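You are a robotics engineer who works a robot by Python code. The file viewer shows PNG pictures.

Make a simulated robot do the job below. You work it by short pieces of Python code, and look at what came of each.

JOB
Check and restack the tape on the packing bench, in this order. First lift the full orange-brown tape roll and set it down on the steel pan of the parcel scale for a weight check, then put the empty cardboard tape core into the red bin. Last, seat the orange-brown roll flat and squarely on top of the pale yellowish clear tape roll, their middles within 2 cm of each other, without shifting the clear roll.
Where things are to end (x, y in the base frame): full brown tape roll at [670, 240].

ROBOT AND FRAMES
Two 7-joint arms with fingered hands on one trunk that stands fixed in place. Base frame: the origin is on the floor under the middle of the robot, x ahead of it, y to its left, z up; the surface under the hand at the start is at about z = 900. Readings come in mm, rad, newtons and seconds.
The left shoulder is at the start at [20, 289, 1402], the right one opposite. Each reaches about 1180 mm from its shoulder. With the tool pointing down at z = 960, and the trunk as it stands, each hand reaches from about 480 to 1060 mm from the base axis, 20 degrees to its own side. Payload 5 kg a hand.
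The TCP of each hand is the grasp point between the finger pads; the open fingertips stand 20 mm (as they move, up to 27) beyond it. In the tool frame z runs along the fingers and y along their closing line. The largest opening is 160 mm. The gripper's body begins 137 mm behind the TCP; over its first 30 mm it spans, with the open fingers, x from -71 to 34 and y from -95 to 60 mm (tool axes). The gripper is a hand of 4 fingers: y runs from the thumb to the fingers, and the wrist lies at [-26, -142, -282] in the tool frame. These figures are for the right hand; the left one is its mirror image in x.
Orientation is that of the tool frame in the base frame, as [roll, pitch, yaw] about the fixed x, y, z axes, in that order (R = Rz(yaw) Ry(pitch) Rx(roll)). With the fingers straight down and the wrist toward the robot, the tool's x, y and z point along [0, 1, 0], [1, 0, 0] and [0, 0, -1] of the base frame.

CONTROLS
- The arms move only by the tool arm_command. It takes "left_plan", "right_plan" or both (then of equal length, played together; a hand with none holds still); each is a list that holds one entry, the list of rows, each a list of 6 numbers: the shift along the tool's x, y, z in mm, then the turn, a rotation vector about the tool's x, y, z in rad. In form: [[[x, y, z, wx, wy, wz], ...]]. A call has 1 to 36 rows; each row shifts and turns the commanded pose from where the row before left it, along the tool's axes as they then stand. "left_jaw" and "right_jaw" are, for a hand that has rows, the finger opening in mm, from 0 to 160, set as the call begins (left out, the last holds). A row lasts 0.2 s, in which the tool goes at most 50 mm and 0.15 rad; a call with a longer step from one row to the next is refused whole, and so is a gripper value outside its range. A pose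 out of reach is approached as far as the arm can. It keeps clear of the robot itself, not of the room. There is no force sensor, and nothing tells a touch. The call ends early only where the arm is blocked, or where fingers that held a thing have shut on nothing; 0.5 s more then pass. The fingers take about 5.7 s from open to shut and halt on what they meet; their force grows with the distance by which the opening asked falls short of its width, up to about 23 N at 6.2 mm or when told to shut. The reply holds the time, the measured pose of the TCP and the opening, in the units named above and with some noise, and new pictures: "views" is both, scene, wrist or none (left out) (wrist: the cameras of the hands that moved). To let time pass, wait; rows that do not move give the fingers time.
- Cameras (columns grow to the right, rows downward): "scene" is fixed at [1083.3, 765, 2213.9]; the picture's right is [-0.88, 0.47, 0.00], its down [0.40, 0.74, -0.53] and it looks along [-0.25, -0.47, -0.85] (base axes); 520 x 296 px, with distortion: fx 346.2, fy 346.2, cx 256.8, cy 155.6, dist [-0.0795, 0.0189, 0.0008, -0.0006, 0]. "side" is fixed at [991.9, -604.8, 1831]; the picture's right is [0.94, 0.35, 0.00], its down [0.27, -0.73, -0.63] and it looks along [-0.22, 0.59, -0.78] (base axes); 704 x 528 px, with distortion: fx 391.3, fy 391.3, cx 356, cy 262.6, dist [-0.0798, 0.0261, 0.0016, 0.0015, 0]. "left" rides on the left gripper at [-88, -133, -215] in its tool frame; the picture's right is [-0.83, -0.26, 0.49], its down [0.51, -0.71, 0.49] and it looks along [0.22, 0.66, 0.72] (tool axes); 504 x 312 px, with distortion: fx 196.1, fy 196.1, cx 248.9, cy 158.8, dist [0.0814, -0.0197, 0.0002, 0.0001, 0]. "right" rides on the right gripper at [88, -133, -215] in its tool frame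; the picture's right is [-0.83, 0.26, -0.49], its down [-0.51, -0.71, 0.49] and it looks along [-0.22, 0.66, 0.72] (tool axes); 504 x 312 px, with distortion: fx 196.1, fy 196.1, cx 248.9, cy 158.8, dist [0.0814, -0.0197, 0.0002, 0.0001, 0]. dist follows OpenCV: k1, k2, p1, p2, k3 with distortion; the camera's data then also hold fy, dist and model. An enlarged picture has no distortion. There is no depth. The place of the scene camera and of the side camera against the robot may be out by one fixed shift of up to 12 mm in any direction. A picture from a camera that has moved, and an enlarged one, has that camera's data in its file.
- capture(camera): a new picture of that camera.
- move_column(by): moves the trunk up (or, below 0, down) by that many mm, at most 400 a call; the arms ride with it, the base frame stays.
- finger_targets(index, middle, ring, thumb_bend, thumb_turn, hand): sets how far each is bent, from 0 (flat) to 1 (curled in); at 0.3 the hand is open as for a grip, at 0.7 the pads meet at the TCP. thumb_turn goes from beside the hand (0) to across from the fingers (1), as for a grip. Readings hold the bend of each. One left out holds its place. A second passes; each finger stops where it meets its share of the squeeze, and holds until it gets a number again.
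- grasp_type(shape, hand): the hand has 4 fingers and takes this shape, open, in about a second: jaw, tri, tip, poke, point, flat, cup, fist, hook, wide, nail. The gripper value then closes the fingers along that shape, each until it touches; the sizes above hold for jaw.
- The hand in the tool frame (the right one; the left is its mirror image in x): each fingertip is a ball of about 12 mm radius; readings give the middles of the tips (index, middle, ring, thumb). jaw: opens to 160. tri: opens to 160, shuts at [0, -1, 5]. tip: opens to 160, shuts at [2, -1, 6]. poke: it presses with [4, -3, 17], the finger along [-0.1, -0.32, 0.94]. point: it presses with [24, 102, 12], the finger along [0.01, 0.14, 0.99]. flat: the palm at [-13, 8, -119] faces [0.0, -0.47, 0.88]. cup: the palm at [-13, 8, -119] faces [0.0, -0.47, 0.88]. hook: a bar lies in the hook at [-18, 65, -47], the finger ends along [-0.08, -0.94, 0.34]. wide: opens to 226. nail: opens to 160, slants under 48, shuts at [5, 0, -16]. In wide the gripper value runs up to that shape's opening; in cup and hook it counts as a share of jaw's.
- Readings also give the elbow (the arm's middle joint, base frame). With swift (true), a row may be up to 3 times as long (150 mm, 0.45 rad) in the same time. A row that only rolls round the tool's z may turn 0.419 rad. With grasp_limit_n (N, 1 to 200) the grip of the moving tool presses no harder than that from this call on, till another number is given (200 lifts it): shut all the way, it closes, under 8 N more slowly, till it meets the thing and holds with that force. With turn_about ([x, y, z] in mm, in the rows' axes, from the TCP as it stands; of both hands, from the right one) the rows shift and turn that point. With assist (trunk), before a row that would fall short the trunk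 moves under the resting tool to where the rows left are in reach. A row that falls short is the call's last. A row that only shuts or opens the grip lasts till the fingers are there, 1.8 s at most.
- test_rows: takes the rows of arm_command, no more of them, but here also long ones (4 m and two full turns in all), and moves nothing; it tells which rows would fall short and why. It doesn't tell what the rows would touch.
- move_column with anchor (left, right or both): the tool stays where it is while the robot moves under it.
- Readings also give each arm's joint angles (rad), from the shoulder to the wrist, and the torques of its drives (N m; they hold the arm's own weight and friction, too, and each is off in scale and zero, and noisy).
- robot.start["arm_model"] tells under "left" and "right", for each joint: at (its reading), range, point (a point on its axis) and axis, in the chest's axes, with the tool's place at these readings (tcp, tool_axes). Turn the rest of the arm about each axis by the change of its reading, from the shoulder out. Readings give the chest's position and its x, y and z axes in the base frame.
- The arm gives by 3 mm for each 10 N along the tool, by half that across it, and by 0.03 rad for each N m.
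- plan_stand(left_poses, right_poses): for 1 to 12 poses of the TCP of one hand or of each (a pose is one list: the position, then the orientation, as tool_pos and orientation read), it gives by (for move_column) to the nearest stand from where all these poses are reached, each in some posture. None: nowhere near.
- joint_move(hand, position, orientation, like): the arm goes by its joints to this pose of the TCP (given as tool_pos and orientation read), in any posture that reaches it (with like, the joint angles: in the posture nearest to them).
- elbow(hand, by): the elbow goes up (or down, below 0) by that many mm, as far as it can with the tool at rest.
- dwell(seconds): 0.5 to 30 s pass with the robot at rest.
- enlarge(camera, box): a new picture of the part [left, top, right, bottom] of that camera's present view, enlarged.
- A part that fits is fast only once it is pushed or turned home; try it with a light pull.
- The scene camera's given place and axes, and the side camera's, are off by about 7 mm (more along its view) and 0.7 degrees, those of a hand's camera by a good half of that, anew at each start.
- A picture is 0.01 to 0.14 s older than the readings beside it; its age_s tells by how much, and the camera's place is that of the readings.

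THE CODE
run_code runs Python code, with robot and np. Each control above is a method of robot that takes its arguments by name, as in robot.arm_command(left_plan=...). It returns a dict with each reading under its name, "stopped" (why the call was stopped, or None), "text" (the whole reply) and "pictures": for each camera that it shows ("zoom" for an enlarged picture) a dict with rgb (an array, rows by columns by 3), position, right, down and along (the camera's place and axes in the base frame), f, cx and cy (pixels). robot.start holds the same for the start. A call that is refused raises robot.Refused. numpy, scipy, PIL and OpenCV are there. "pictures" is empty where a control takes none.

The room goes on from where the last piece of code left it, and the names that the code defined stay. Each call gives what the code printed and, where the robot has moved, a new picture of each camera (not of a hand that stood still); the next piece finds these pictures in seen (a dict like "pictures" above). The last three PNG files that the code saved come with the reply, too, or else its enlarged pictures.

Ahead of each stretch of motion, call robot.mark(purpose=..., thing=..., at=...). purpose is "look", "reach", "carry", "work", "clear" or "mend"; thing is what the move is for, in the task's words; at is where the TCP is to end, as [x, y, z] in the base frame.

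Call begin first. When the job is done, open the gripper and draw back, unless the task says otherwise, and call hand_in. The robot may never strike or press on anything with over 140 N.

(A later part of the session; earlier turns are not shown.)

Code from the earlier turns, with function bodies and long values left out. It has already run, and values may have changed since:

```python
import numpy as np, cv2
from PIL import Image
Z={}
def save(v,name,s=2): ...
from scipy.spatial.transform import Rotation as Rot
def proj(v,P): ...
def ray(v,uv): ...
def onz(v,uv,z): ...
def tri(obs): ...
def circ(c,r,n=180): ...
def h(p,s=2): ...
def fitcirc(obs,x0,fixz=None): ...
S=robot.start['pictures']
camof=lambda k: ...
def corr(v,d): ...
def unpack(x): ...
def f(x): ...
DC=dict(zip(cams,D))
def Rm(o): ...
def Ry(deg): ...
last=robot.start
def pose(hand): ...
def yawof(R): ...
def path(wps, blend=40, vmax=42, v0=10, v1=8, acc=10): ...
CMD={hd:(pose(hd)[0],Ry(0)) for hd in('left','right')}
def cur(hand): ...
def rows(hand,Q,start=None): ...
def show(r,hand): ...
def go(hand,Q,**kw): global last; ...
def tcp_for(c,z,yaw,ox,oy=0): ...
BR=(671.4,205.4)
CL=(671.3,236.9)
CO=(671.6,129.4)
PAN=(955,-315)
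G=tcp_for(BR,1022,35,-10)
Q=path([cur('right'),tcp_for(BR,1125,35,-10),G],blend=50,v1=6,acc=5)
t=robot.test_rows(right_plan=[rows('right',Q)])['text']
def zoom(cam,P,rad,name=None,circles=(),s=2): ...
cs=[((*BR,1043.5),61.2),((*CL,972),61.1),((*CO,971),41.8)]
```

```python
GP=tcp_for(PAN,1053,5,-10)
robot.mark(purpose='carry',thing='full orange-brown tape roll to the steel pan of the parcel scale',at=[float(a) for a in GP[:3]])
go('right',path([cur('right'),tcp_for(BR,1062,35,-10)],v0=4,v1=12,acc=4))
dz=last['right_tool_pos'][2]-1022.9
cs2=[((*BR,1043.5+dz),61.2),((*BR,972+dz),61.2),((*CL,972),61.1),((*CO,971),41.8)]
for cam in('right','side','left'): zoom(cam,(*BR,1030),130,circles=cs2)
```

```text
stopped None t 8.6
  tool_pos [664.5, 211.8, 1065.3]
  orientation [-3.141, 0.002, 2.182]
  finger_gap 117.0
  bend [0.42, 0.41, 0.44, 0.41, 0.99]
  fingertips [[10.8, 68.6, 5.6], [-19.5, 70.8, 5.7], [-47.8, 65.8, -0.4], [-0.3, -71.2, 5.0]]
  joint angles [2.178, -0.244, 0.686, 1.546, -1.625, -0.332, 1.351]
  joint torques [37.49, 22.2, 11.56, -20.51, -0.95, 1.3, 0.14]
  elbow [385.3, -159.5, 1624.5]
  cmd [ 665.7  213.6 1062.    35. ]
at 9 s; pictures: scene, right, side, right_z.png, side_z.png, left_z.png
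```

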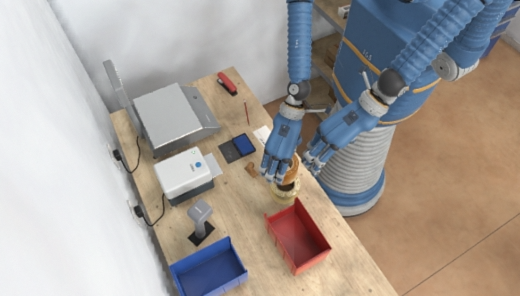

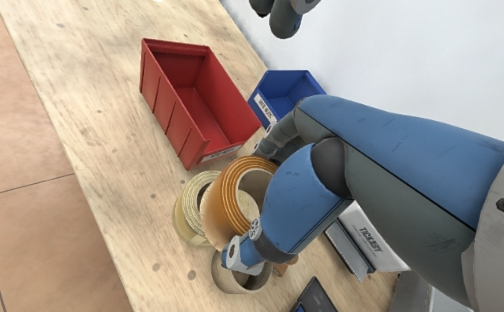

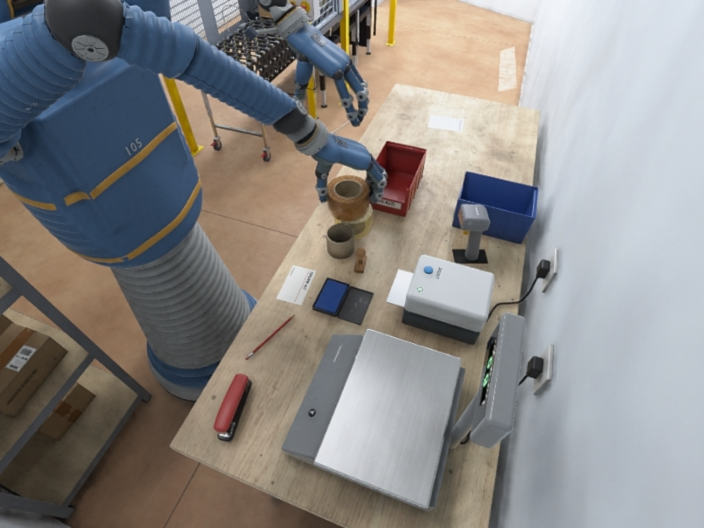

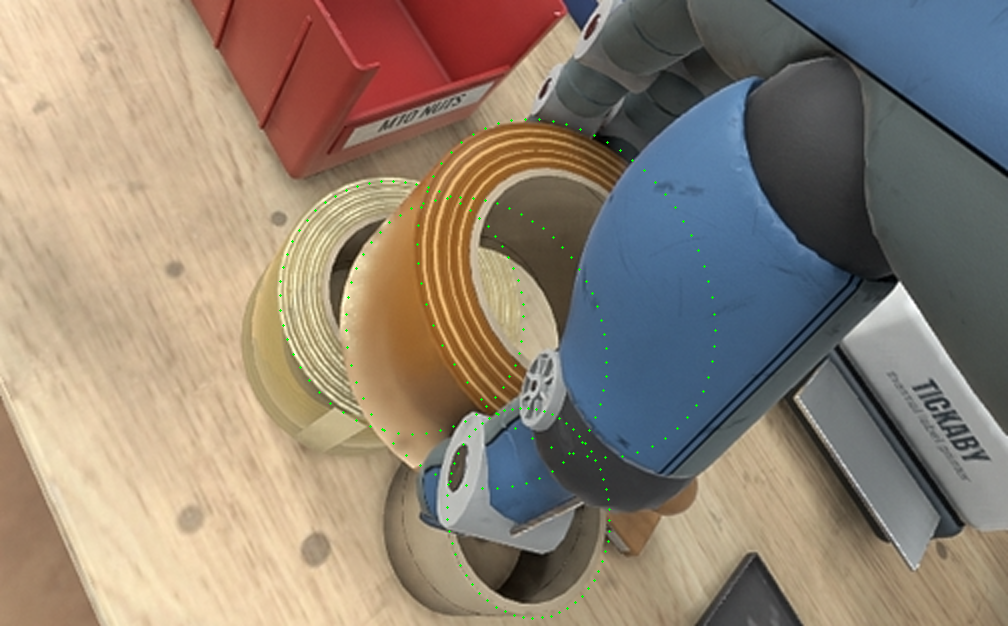

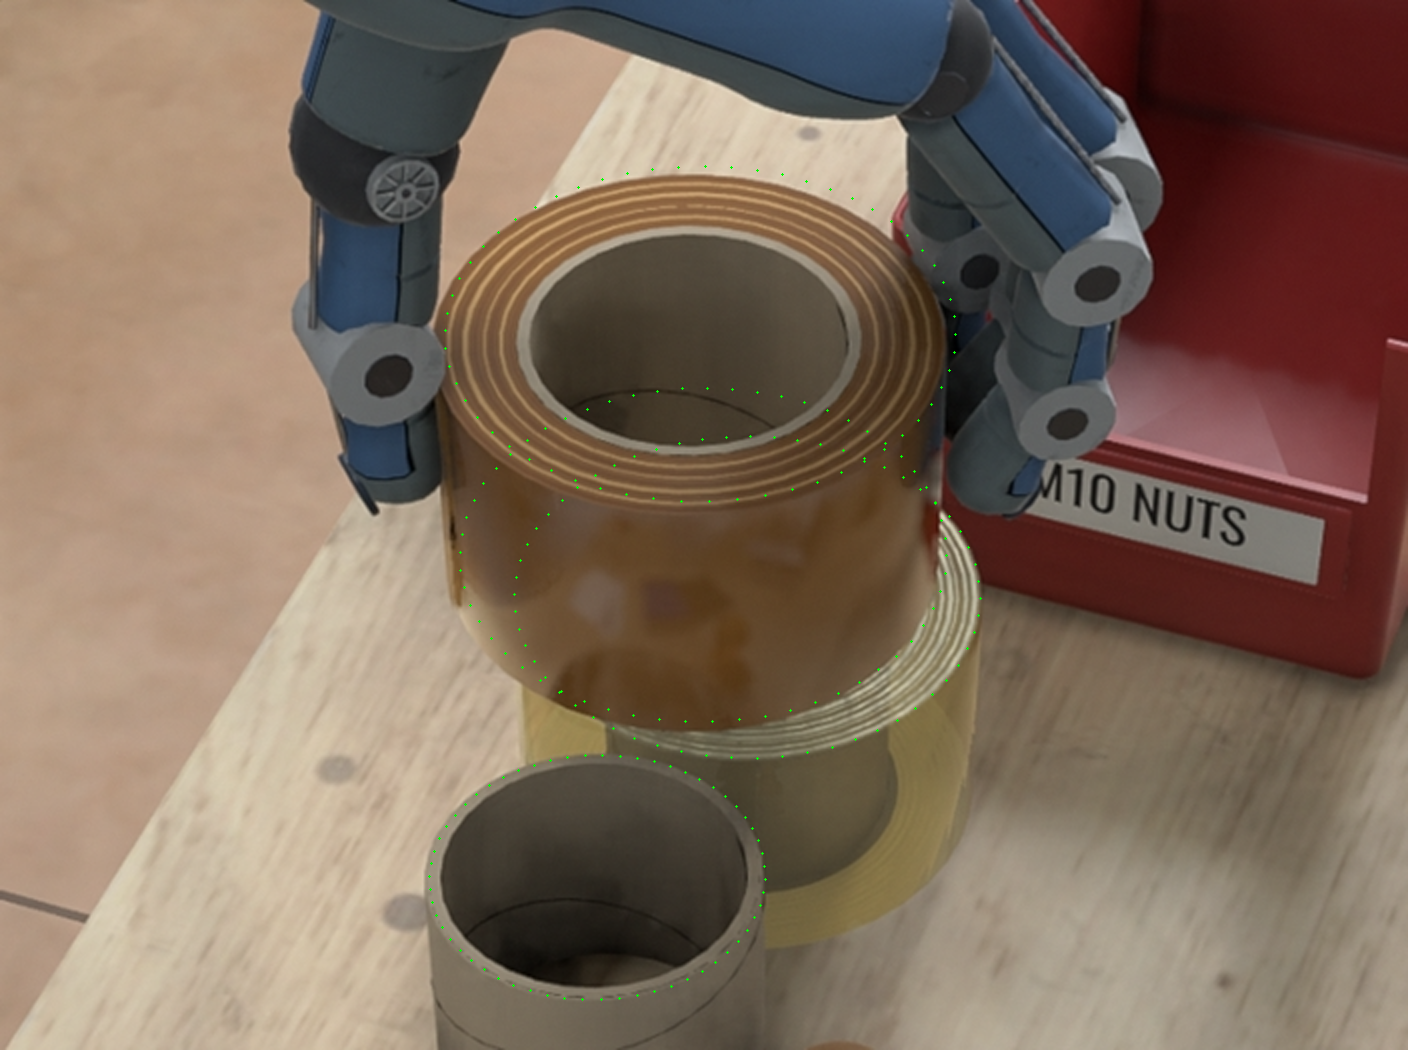

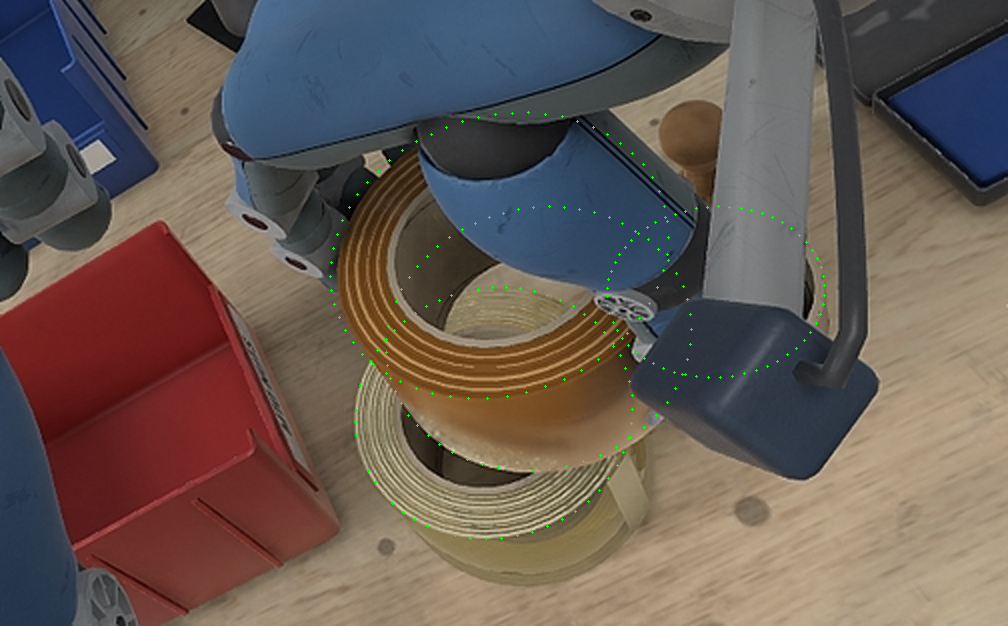

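```python
GP=tcp_for(PAN,1055,8,-10)
Q=path([cur('right'),[705,145,1135,31],tcp_for(PAN,1135,8,-10),GP],blend=[50,45],vmax=38,v0=10,v1=2,acc=4)
print(len(Q));print(Q)
t=robot.test_rows(right_plan=[rows('right',Q)])['text'];print(t)
if t.startswith('every row'): go('right',Q)
def held():
    p,R=pose('right');return p+R@np.array([-10.3,-1.2,50.9])
c=held();print('bottom',c)
cs2=[((c[0],c[1],c[2]+71.5),61.2),(c,61.2)]
zoom('side',(1000,-315,1080),200,circles=cs2);zoom('scene',(*PAN,1040),150,circles=cs2);zoom('right',(*PAN,1040),150,circles=cs2);
```

```text
25
[[ 670.   206.  1070.    34.6]
 [ 675.8  196.  1080.7   34. ]
 [ 683.   183.4 1094.1   33.2]
 [ 691.8  168.  1109.6   32.3]
 [ 703.4  147.5 1123.8   31.2]
 [ 718.   121.4 1133.1   29.8]
 [ 735.1   90.5 1135.    28.2]
 [ 753.3   57.6 1135.    26.5]
 [ 771.5   24.7 1135.    24.9]
 [ 789.6   -8.2 1135.    23.2]
 [ 807.8  -41.2 1135.    21.5]
 [ 826.   -74.1 1135.    19.8]
 [ 844.2 -107.  1135.    18.1]
 [ 862.4 -139.9 1135.    16.4]
 [ 880.6 -172.8 1135.    14.8]
 [ 898.7 -205.8 1135.    13.1]
 [ 915.8 -236.6 1135.    11.5]
 [ 931.  -264.1 1135.    10.1]
 [ 943.9 -287.5 1130.     8.9]
 [ 951.6 -301.4 1113.3    8.2]
 [ 953.6 -305.  1094.3    8. ]
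 [ 953.6 -305.1 1078.6    8. ]
 [ 953.6 -305.1 1066.8    8. ]
 [ 953.6 -305.1 1058.9    8. ]
 [ 953.6 -305.1 1055.     8. ]]
every row is in reach
right fingertips at the last pose, as now bent (base frame): [[1019.0, -286.0, 1051.0], [1025.0, -315.0, 1051.0], [1024.0, -345.0, 1057.0], [881.0, -316.0, 1052.0]]
stopped None t 14.0
  tool_pos [951.8, -308.7, 1056.0]
  orientation [-3.14, 0.005, 1.713]
  finger_gap 116.9
  bend [0.42, 0.41, 0.44, 0.41, 0.99]
  fingertips [[10.8, 68.6, 5.6], [-19.5, 70.8, 5.7], [-47.8, 65.8, -0.4], [-0.3, -71.2, 5.0]]
  joint angles [1.847, 0.426, 0.742, 1.0, -1.159, -0.529, 0.347]
  joint torques [48.16, -0.12, 17.27, -16.26, -0.21, 4.82, 0.12]
  elbow [428.7, -451.2, 1491.4]
  cmd [ 953.6 -305.1 1055.     8. ]
bottom [ 952.  -319.3 1005.2]
at 14 s; pictures: scene, right, side, side_z.png, scene_z.png, right_z.png
```

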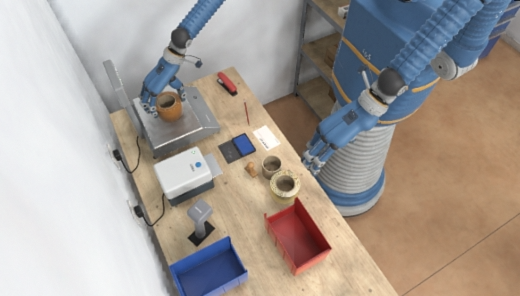

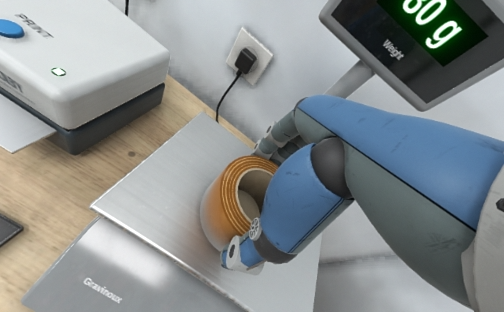

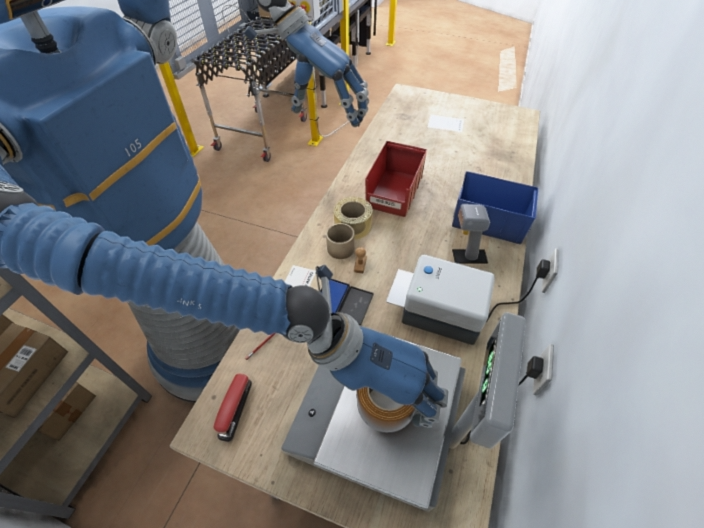

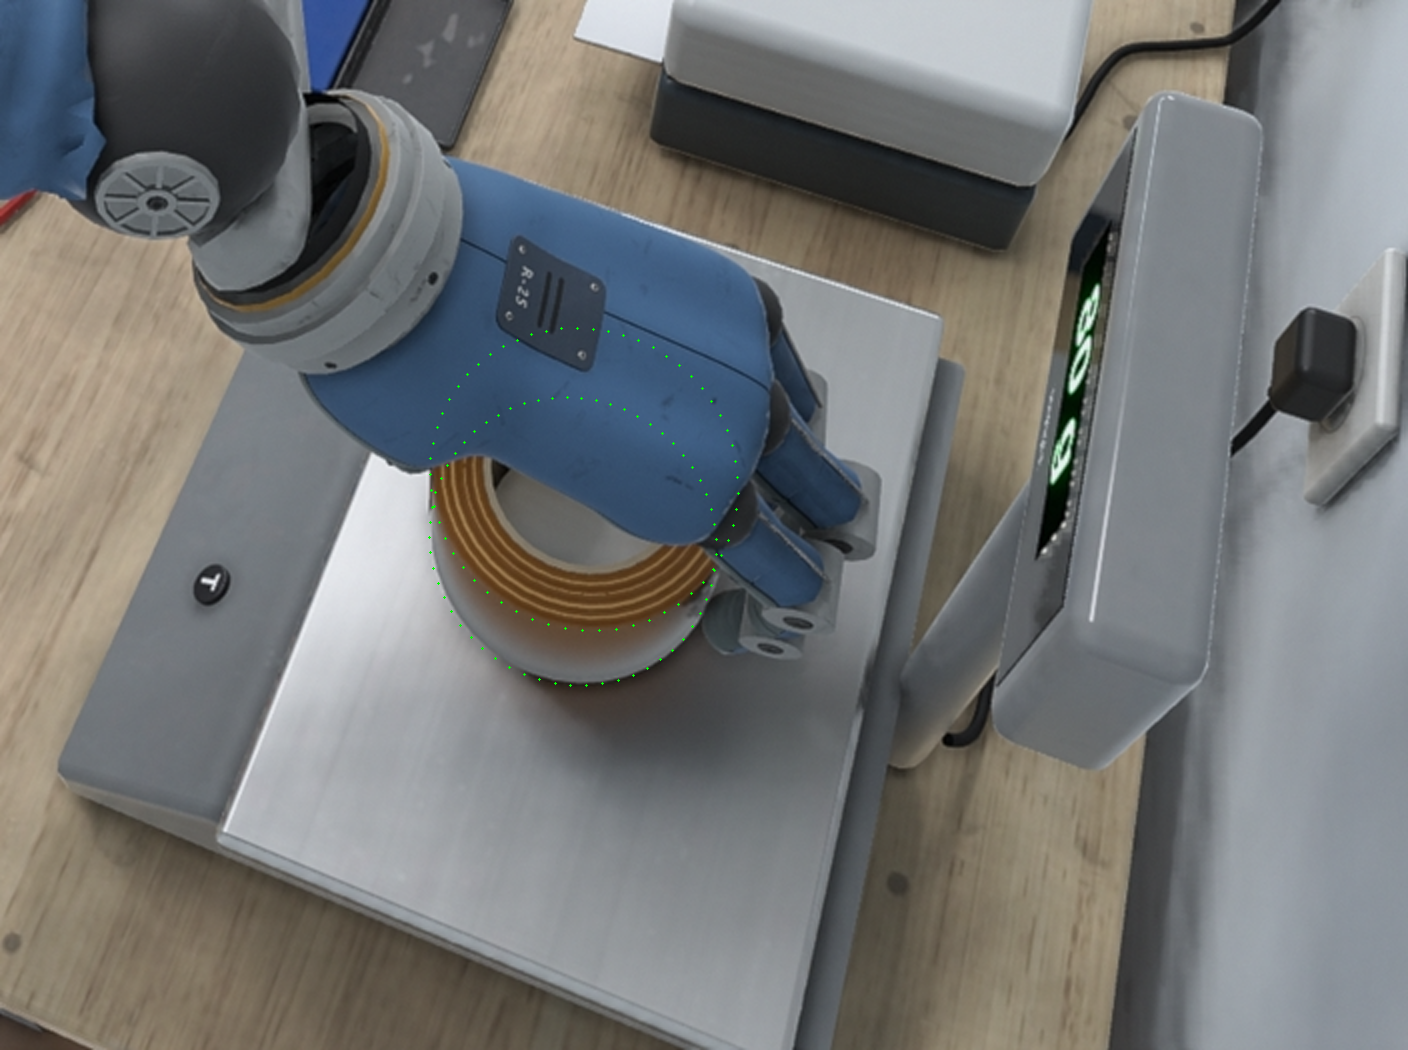

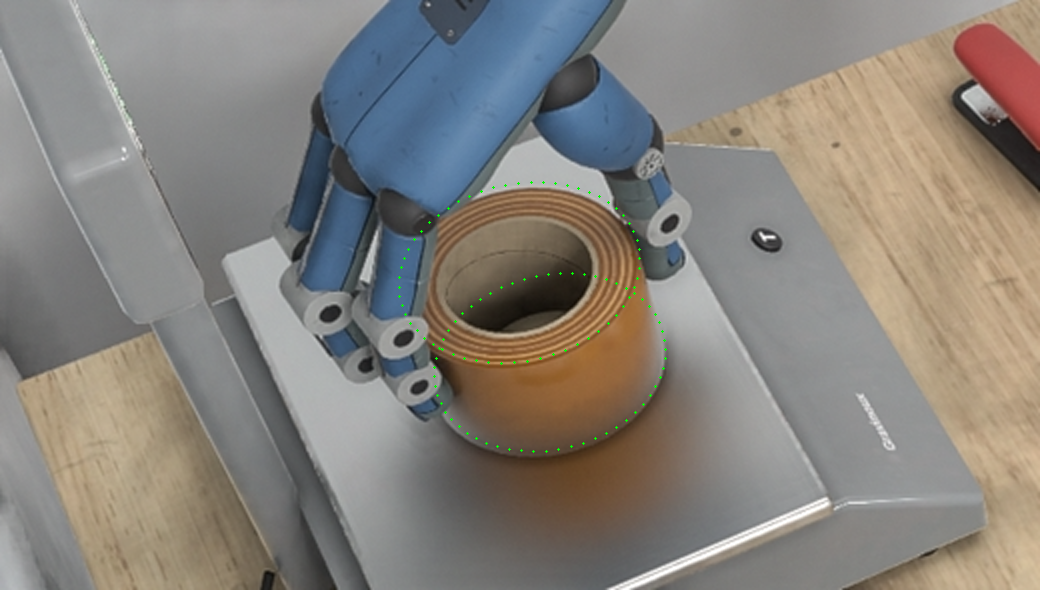

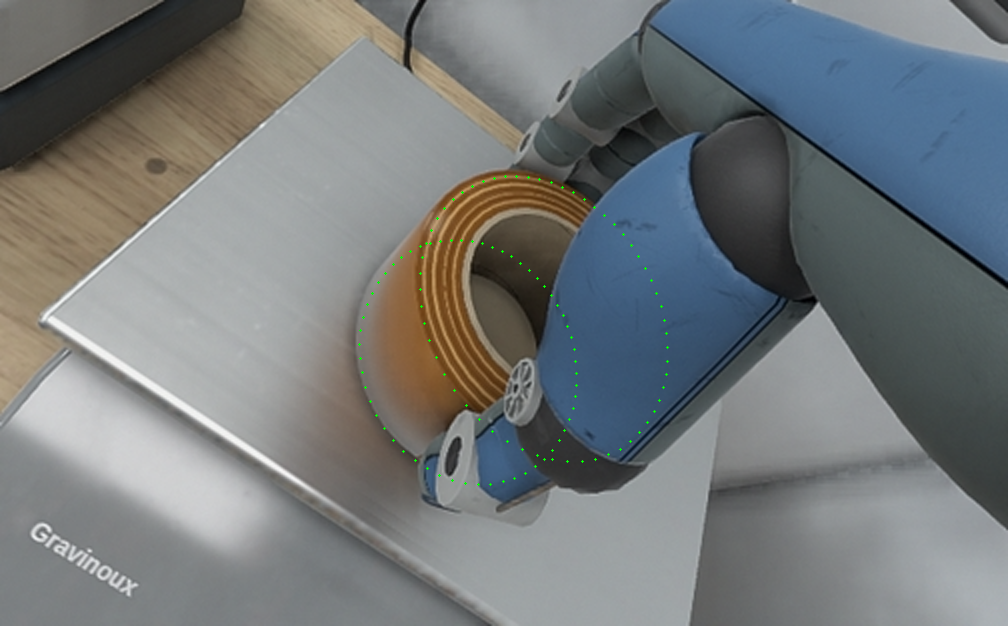

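```python
q=cur('right');q[2]-=1.0
go('right',[q])
UP=list(q);UP[2]=1140
robot.mark(purpose='clear',thing='full orange-brown tape roll on the scale pan',at=[float(a) for a in UP[:3]])
go('right',[q],right_jaw=160)
go('right',path([cur('right'),UP],v0=8,v1=8,acc=6))
Z['w']=zoom('right',(1095,-315,1240),110,name='disp')
Z['lc']=zoom('left',(690,160,950),150,circles=[((*CL,972),61.1),((*CO,971),41.8)])
Z['sc']=zoom('scene',(690,160,950),130,circles=[((*CL,972),61.1),((*CO,971),41.8)])
```

```text
stopped None t 14.4
  tool_pos [951.8, -308.8, 1055.9]
  orientation [-3.14, 0.005, 1.713]
  finger_gap 116.9
  bend [0.42, 0.41, 0.44, 0.41, 0.99]
  fingertips [[10.8, 68.6, 5.6], [-19.5, 70.8, 5.7], [-47.8, 65.8, -0.4], [-0.3, -71.2, 5.0]]
  joint angles [1.847, 0.424, 0.742, 1.0, -1.159, -0.529, 0.347]
  joint torques [48.56, 0.59, 15.92, -16.84, -0.27, 4.56, 0.08]
  elbow [428.7, -451.2, 1491.4]
  cmd [ 953.6 -305.1 1054.     8. ]
stopped None t 15.8
  tool_pos [949.8, -308.9, 1054.6]
  orientation [3.141, 0.005, 1.713]
  finger_gap 159.2
  bend [0.3, 0.3, 0.3, 0.3, 0.97]
  fingertips [[11.7, 90.8, 5.1], [-18.4, 92.5, 5.8], [-47.2, 92.9, 0.7], [-0.1, -93.1, 3.0]]
  joint angles [1.845, 0.426, 0.742, 1.0, -1.159, -0.525, 0.346]
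  joint torques [47.77, -1.41, 16.13, -16.93, -0.08, 4.18, -0.05]
  elbow [429.7, -451.6, 1491.4]
  cmd [ 953.6 -305.1 1054.     8. ]
stopped None t 18.3
  tool_pos [951.1, -305.3, 1141.0]
  orientation [3.141, 0.005, 1.713]
  finger_gap 159.1
  bend [0.3, 0.3, 0.3, 0.3, 0.97]
  fingertips [[11.7, 90.8, 5.1], [-18.4, 92.5, 5.8], [-47.2, 92.9, 0.7], [-0.1, -93.1, 3.0]]
  joint angles [1.948, 0.436, 0.778, 1.012, -1.129, -0.641, 0.316]
  joint torques [47.38, -1.94, 17.21, -17.28, -0.18, 4.1, 0.14]
  elbow [416.3, -457.2, 1534.4]
  cmd [ 953.6 -305.1 1140.     8. ]
at 18 s; pictures: scene, right, side, disp_z.png, left_z.png, scene_z.png
```

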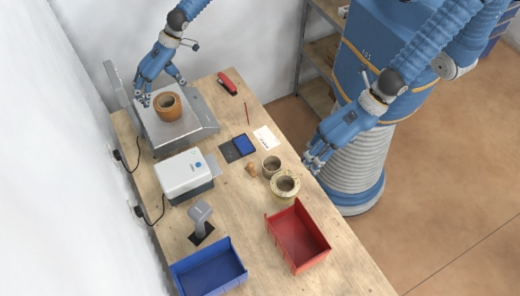

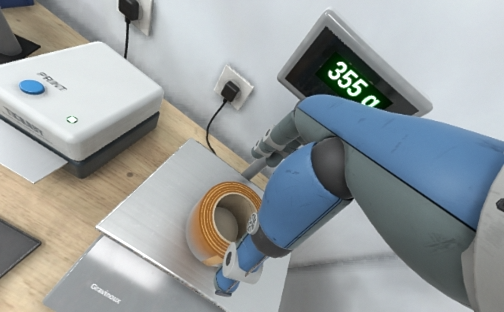

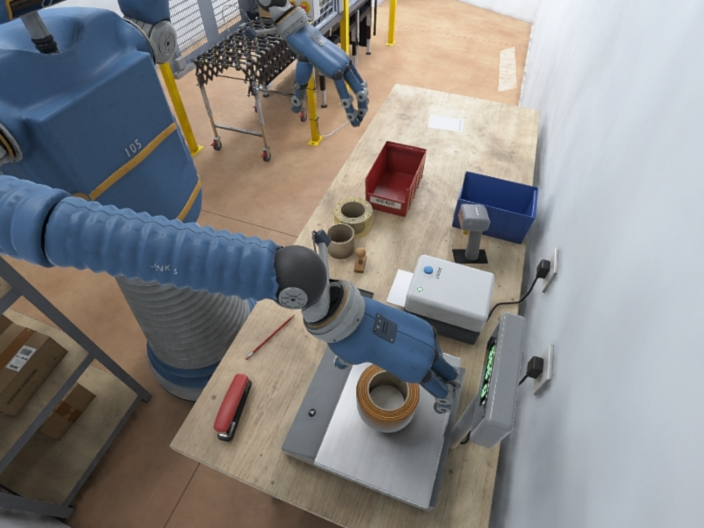

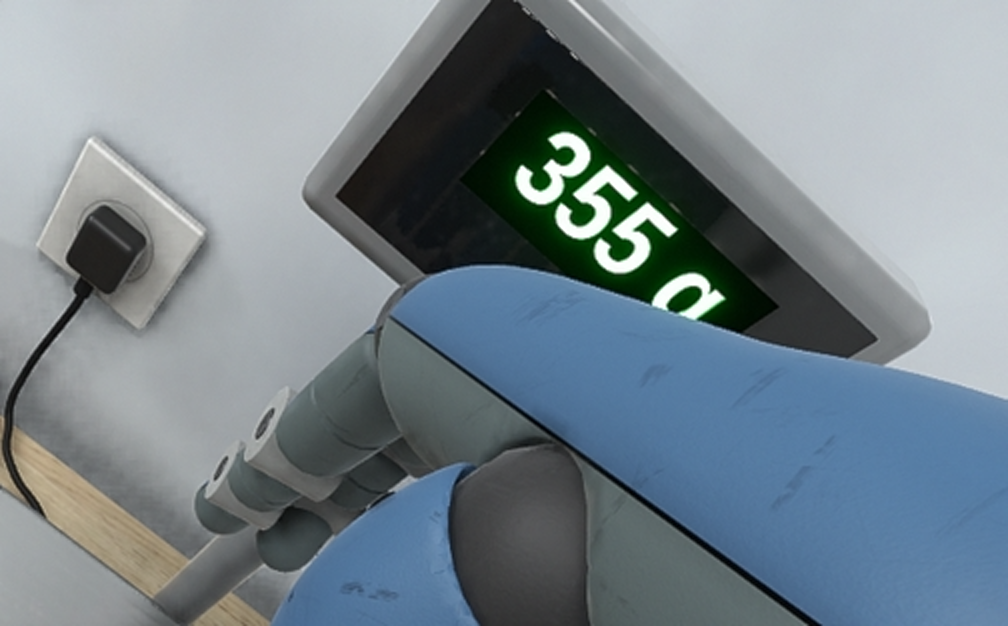

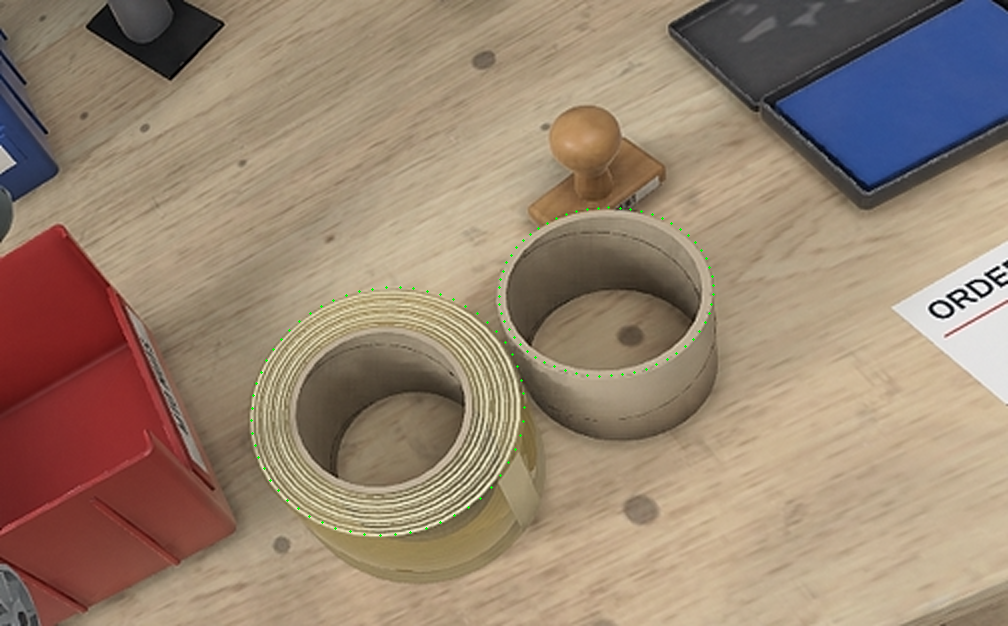

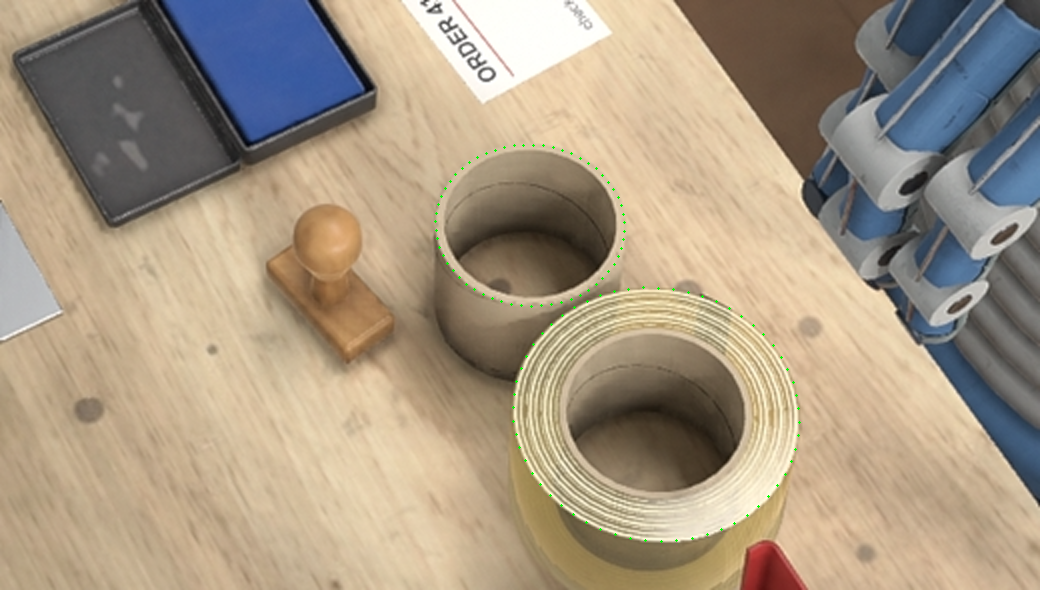

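```python
print('ledge',tri([(corr(Z['b_side'],DC['side']),h((562,165))),(corr(Z['b_scene'],DC['scene']),h((721,380)))]))
print('floor corner',tri([(corr(Z['b_left'],DC['left']),h((566,228))),(corr(Z['b_scene'],DC['scene']),h((338,217)))]), onz(corr(Z['b_scene'],DC['scene']),h((496,137)),903), onz(corr(Z['b_side'],DC['side']),h((548,445)),903))
GC=tcp_for(CO,953,9.5,4)
Q=path([cur('left'),tcp_for(CO,1075,9.5,4),GC],blend=55,v1=4,acc=4)
print(len(Q));print(Q)
Q2=[tcp_for(CO,1115,9.5,4),[737.5,442,1115,-90],[737.5,442,957,-90]]
t=robot.test_rows(left_plan=[rows('left',list(Q)+Q2)])['text'];print(t)
if t.startswith('every row'):
    robot.mark(purpose='reach',thing='empty cardboard tape core',at=[float(a) for a in GC[:3]])
    go('left',Q,left_jaw=124,grasp_limit_n=15)
cs=[((*CL,972),61.1),((*CO,971),41.8)]
for cam in('left','side','scene'): zoom(cam,(690,150,960),120,circles=cs)
```

```text
ledge (array([ 683.6,  553.5, 1015.3]), [array([-0.6, -0. ,  0.2]), array([ 0.6,  0. , -0.2])])
floor corner (array([802.3, 343.9, 928.5]), [array([-0.4,  0.7, -0.1]), array([ 0.4, -0.7,  0.1])]) [682.6 336.4 903. ] [685.1 555.3 903. ]
17
[[ 566.2  310.8 1235.4    0.4]
 [ 572.4  299.9 1226.1    0.9]
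 [ 580.1  286.4 1214.4    1.6]
 [ 589.4  270.3 1200.4    2.4]
 [ 600.1  251.4 1184.1    3.3]
 [ 612.5  229.9 1165.4    4.4]
 [ 626.3  205.7 1144.5    5.6]
 [ 641.6  179.  1121.4    6.9]
 [ 655.9  154.  1098.7    8.1]
 [ 665.9  136.5 1072.9    9. ]
 [ 670.9  127.8 1045.8    9.4]
 [ 672.3  125.5 1020.8    9.5]
 [ 672.3  125.5  999.6    9.5]
 [ 672.3  125.5  982.1    9.5]
 [ 672.3  125.5  968.6    9.5]
 [ 672.3  125.5  958.9    9.5]
 [ 672.3  125.5  953.     9.5]]
every row is in reach
left fingertips at the last pose, as now bent (base frame): [[725.0, 350.0, 953.0], [755.0, 349.0, 952.0], [784.0, 348.0, 958.0], [736.0, 534.0, 955.0]]
stopped None t 23.1
  tool_pos [671.4, 125.8, 955.8]
  orientation [3.138, 0.0, 1.737]
  finger_gap 125.4
  bend [0.39, 0.39, 0.39, 0.38, 0.98]
  fingertips [[-10.0, 74.1, 6.6], [18.6, 74.2, 6.1], [47.9, 75.5, 0.2], [-0.2, -75.5, 5.4]]
  joint angles [2.22, -0.284, 0.162, 1.943, 0.661, 0.428, -0.192]
  joint torques [48.7, 4.82, -1.85, -9.96, 0.05, 2.36, 0.64]
  elbow [380.4, 156.7, 1634.6]
  cmd [672.3 125.5 953.    9.5]
at 23 s; pictures: scene, left, side, left_z.png, side_z.png, scene_z.png
```

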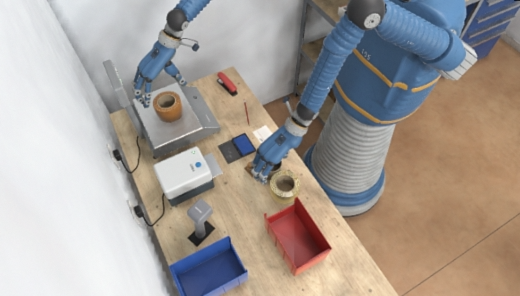

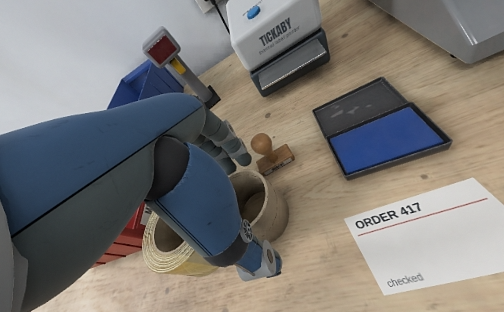

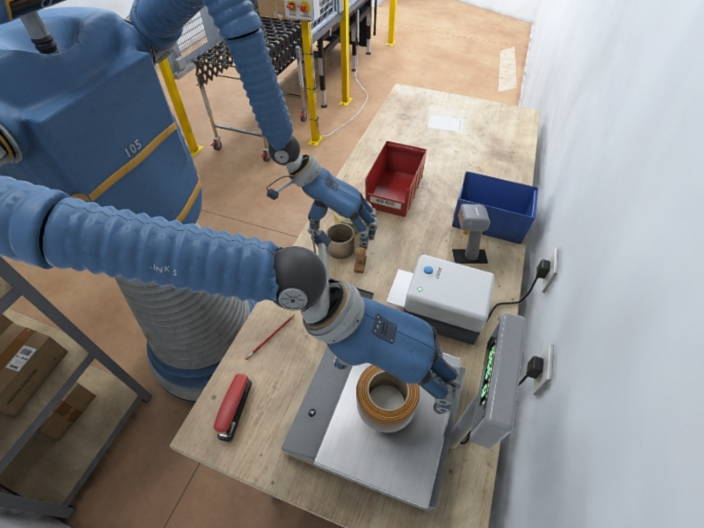

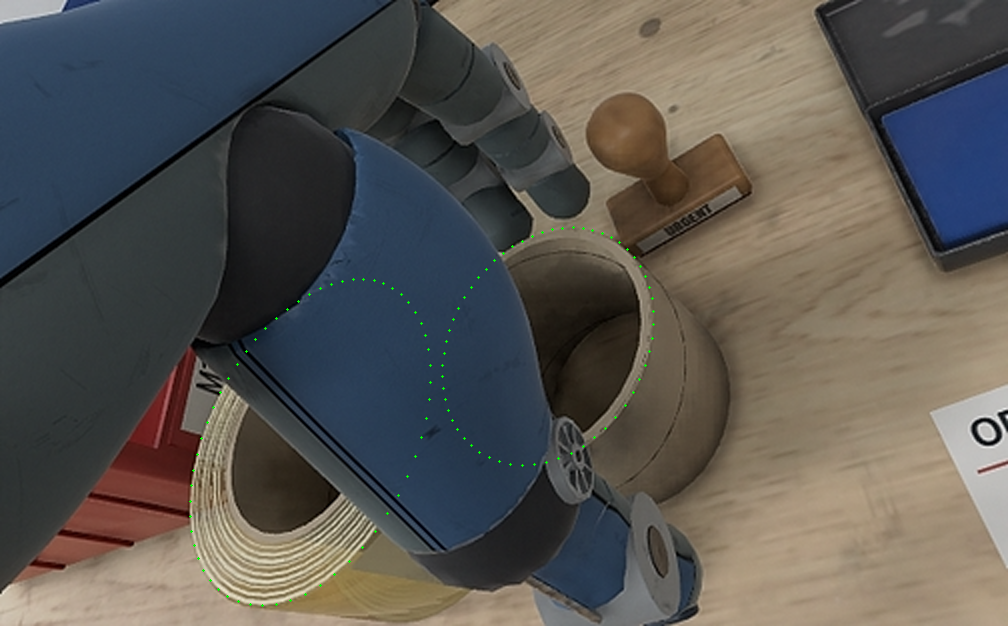

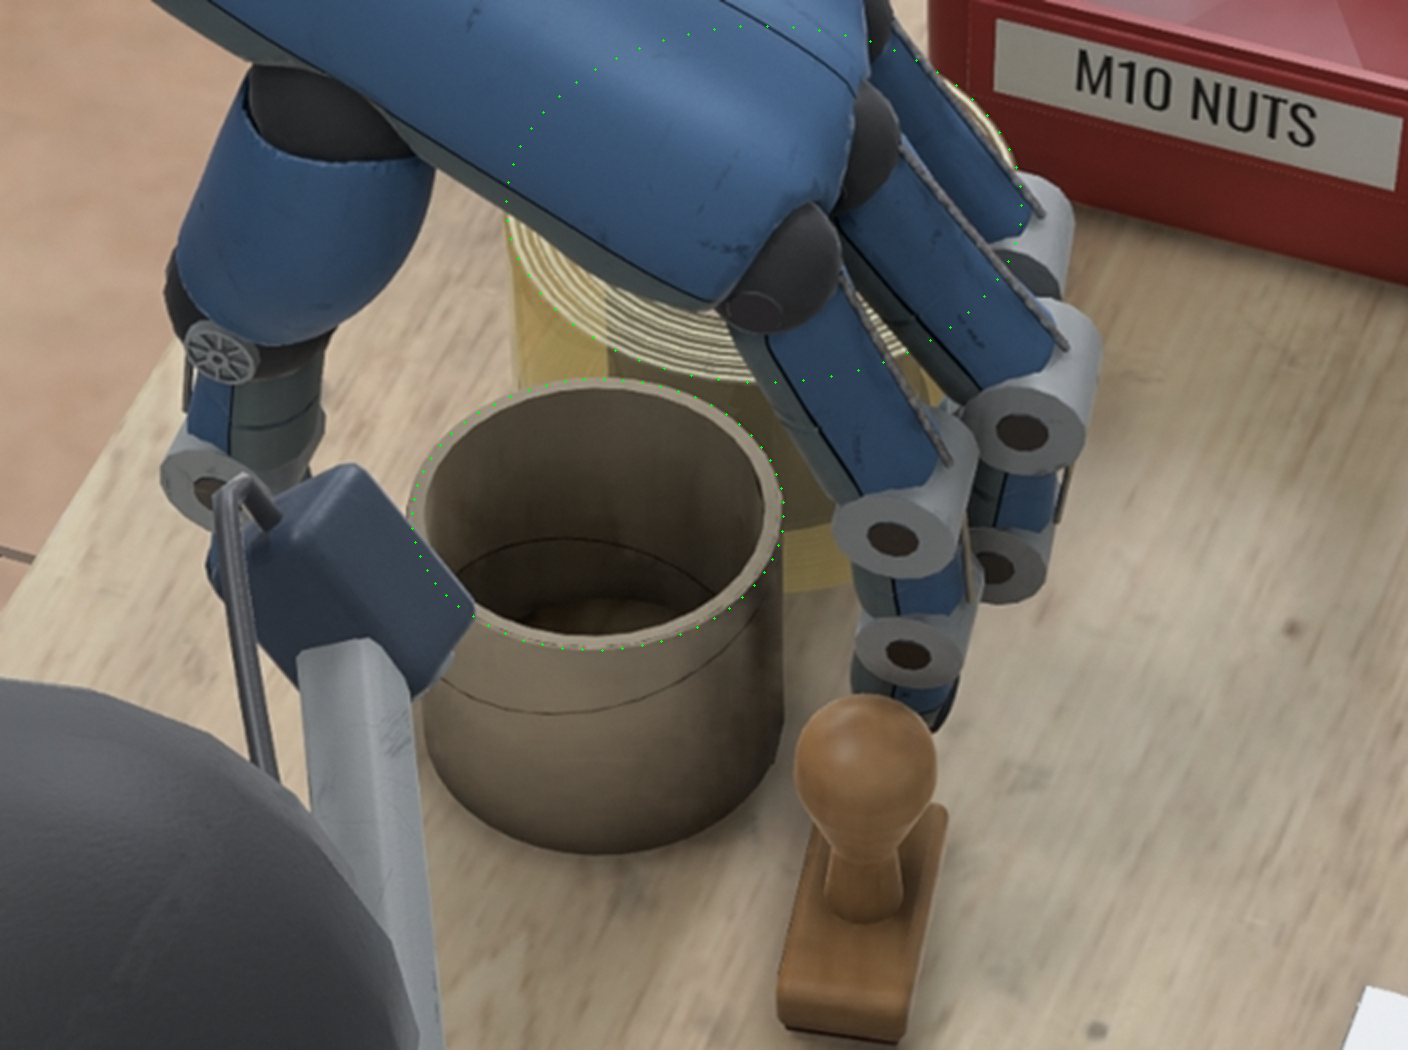

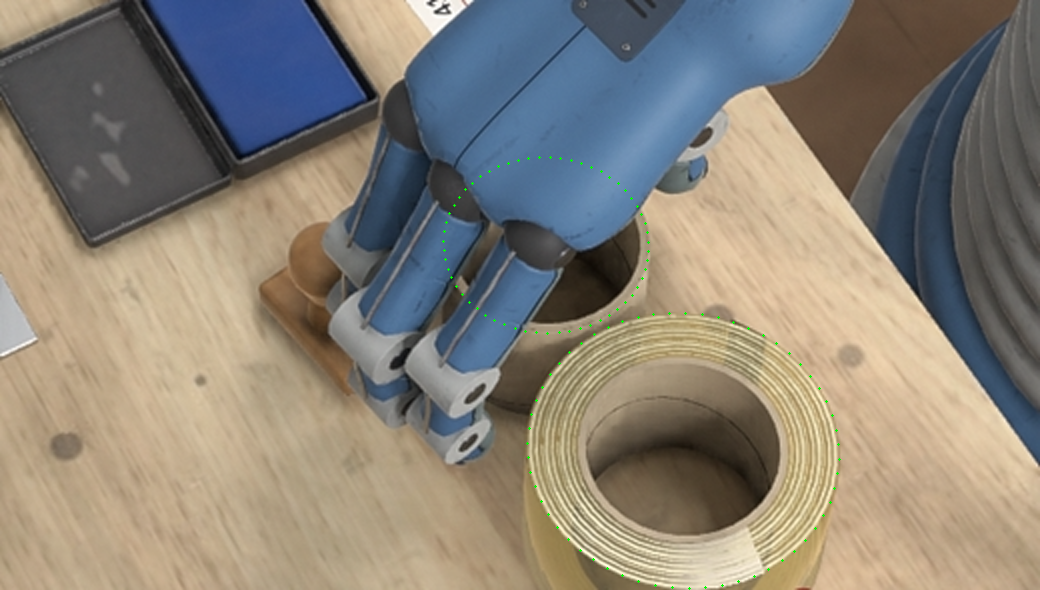

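```python
last=robot.finger_targets(index=0.6,middle=0.6,thumb_bend=0.6,hand='left');show(last,'left');print(last['text'][:300])
for cam in('left','side','scene'): zoom(cam,(690,150,960),120,circles=cs)
```

```text
stopped None t 24.4
  tool_pos [670.6, 126.6, 956.9]
  orientation [3.14, -0.001, 1.737]
  finger_gap 86.8
  bend [0.49, 0.48, 0.39, 0.6, 0.99]
  fingertips [[-11.3, 53.2, 8.3], [20.5, 55.0, 7.3], [47.9, 75.5, 0.2], [-4.5, -49.4, 7.8]]
  joint angles [2.222, -0.286, 0.161, 1.943, 0.663, 0.424, -0.194]
  joint torques [47.75, 3.6, -2.13, -10.35, 0.11, 2.22, 0.66]
  elbow [380.8, 156.8, 1635.7]
time: 24.4
left_tool_pos: [670.6, 126.6, 956.9]
left_orientation: [3.14, -0.001, 1.737]
left_finger_gap: 86.8
left_shape: fingers
left_bend: [0.49, 0.48, 0.39, 0.6, 0.99]
left_fingertips: [[-11.3, 53.2, 8.3], [20.5, 55.0, 7.3], [47.9, 75.5, 0.2], [-4.5, -49.4, 7.8]]
left_joint angles: [2.222, -0.286
at 24 s; pictures: scene, left, side, left_z.png, side_z.png, scene_z.png
```

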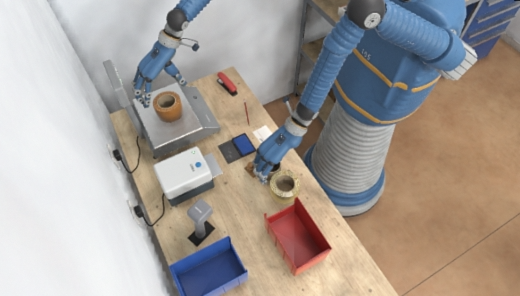

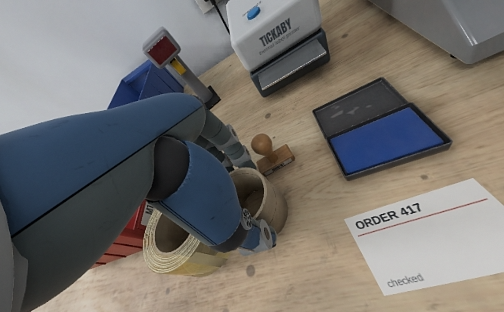

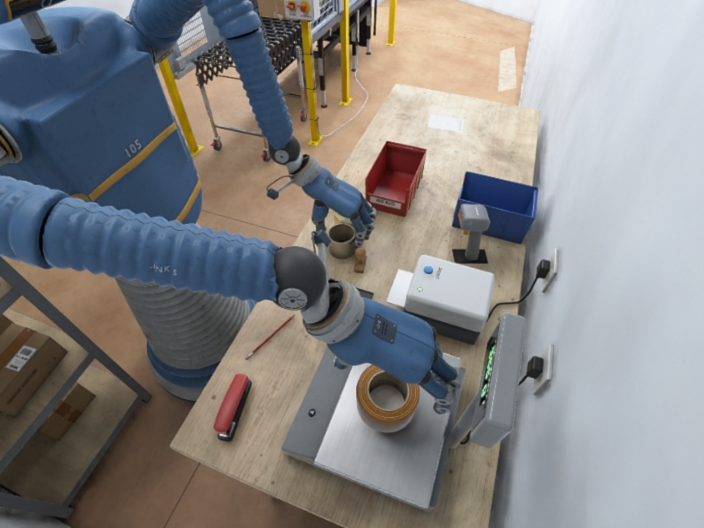

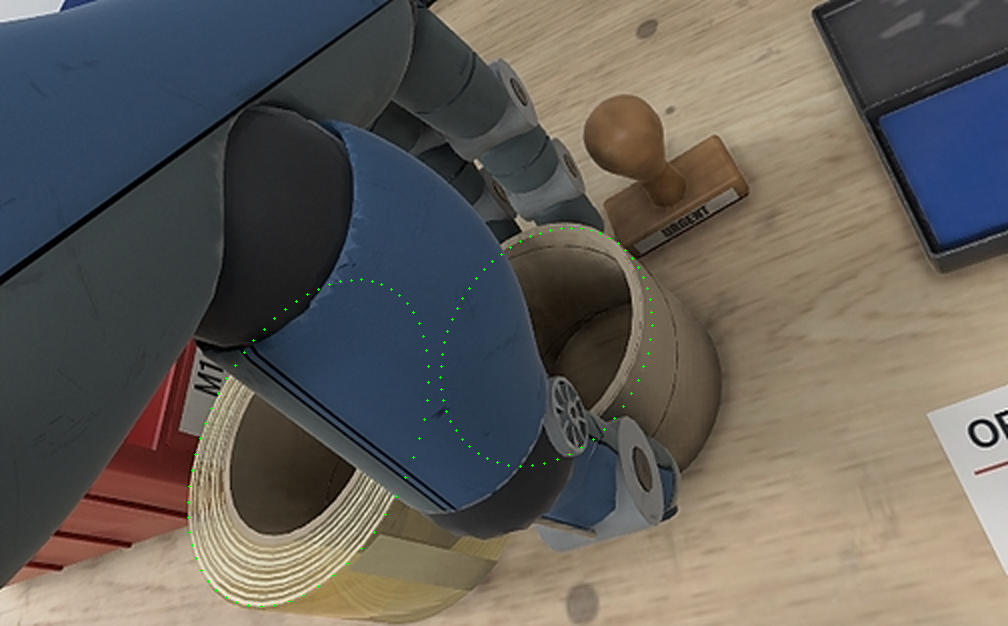

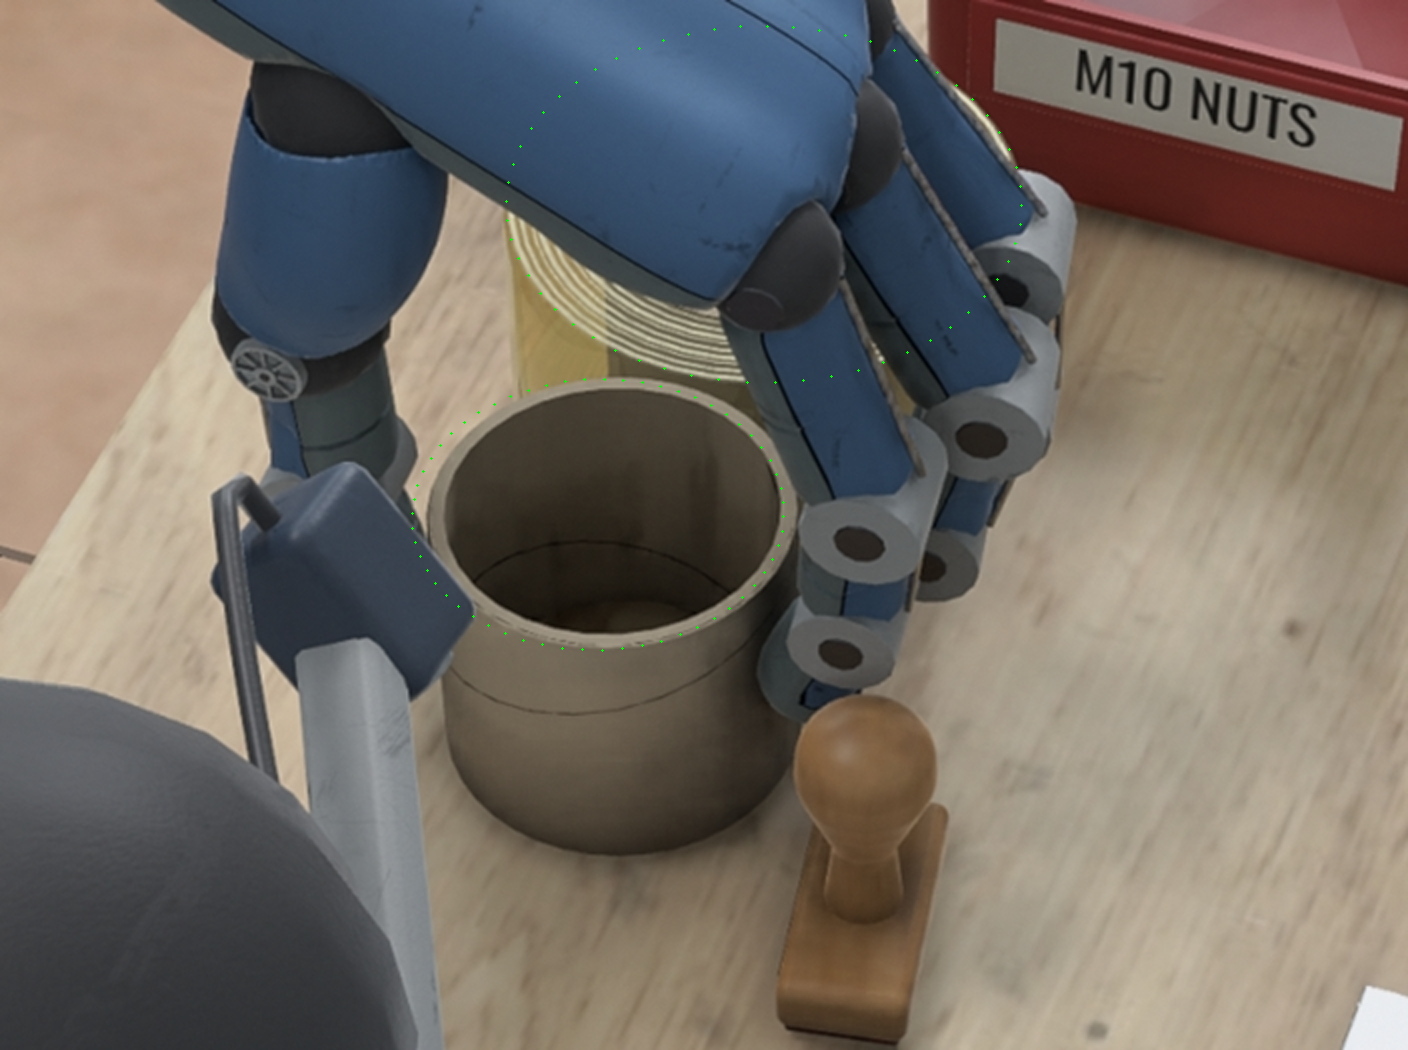

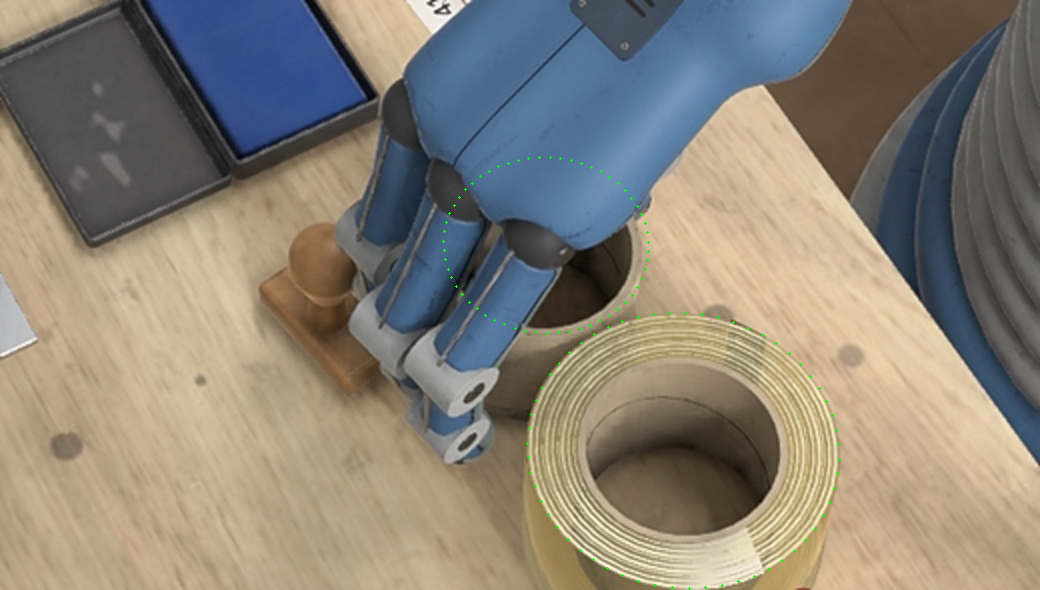

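```python
last=robot.finger_targets(index=0.6,middle=0.6,thumb_bend=0.7,hand='left');show(last,'left')
def tipcirc(hand):
    T=np.array(last[hand+'_fingertips'])[[0,1,3],:2]
    s=np.linalg.solve(np.c_[2*T,np.ones(3)],(T**2).sum(1));return s[:2],np.sqrt(s[2]+s[0]**2+s[1]**2)
print(tipcirc('left'))
for cam in('left','side'): zoom(cam,(690,150,960),120,circles=cs)
```

```text
stopped None t 25.4
  tool_pos [670.1, 126.9, 956.7]
  orientation [-3.139, -0.002, 1.739]
  finger_gap 85.3
  bend [0.5, 0.48, 0.39, 0.6, 0.99]
  fingertips [[-10.1, 52.4, 8.2], [20.9, 54.7, 7.4], [47.9, 75.5, 0.2], [-2.3, -47.8, 7.9]]
  joint angles [2.224, -0.288, 0.159, 1.939, 0.668, 0.414, -0.195]
  joint torques [47.36, 3.93, -2.44, -9.26, -0.22, 2.33, 0.84]
  elbow [381.7, 160.6, 1634.9]
(array([9.1, 3.5]), np.float64(52.54673043115428))
at 25 s; pictures: scene, side, left_z.png, side_z.png
```

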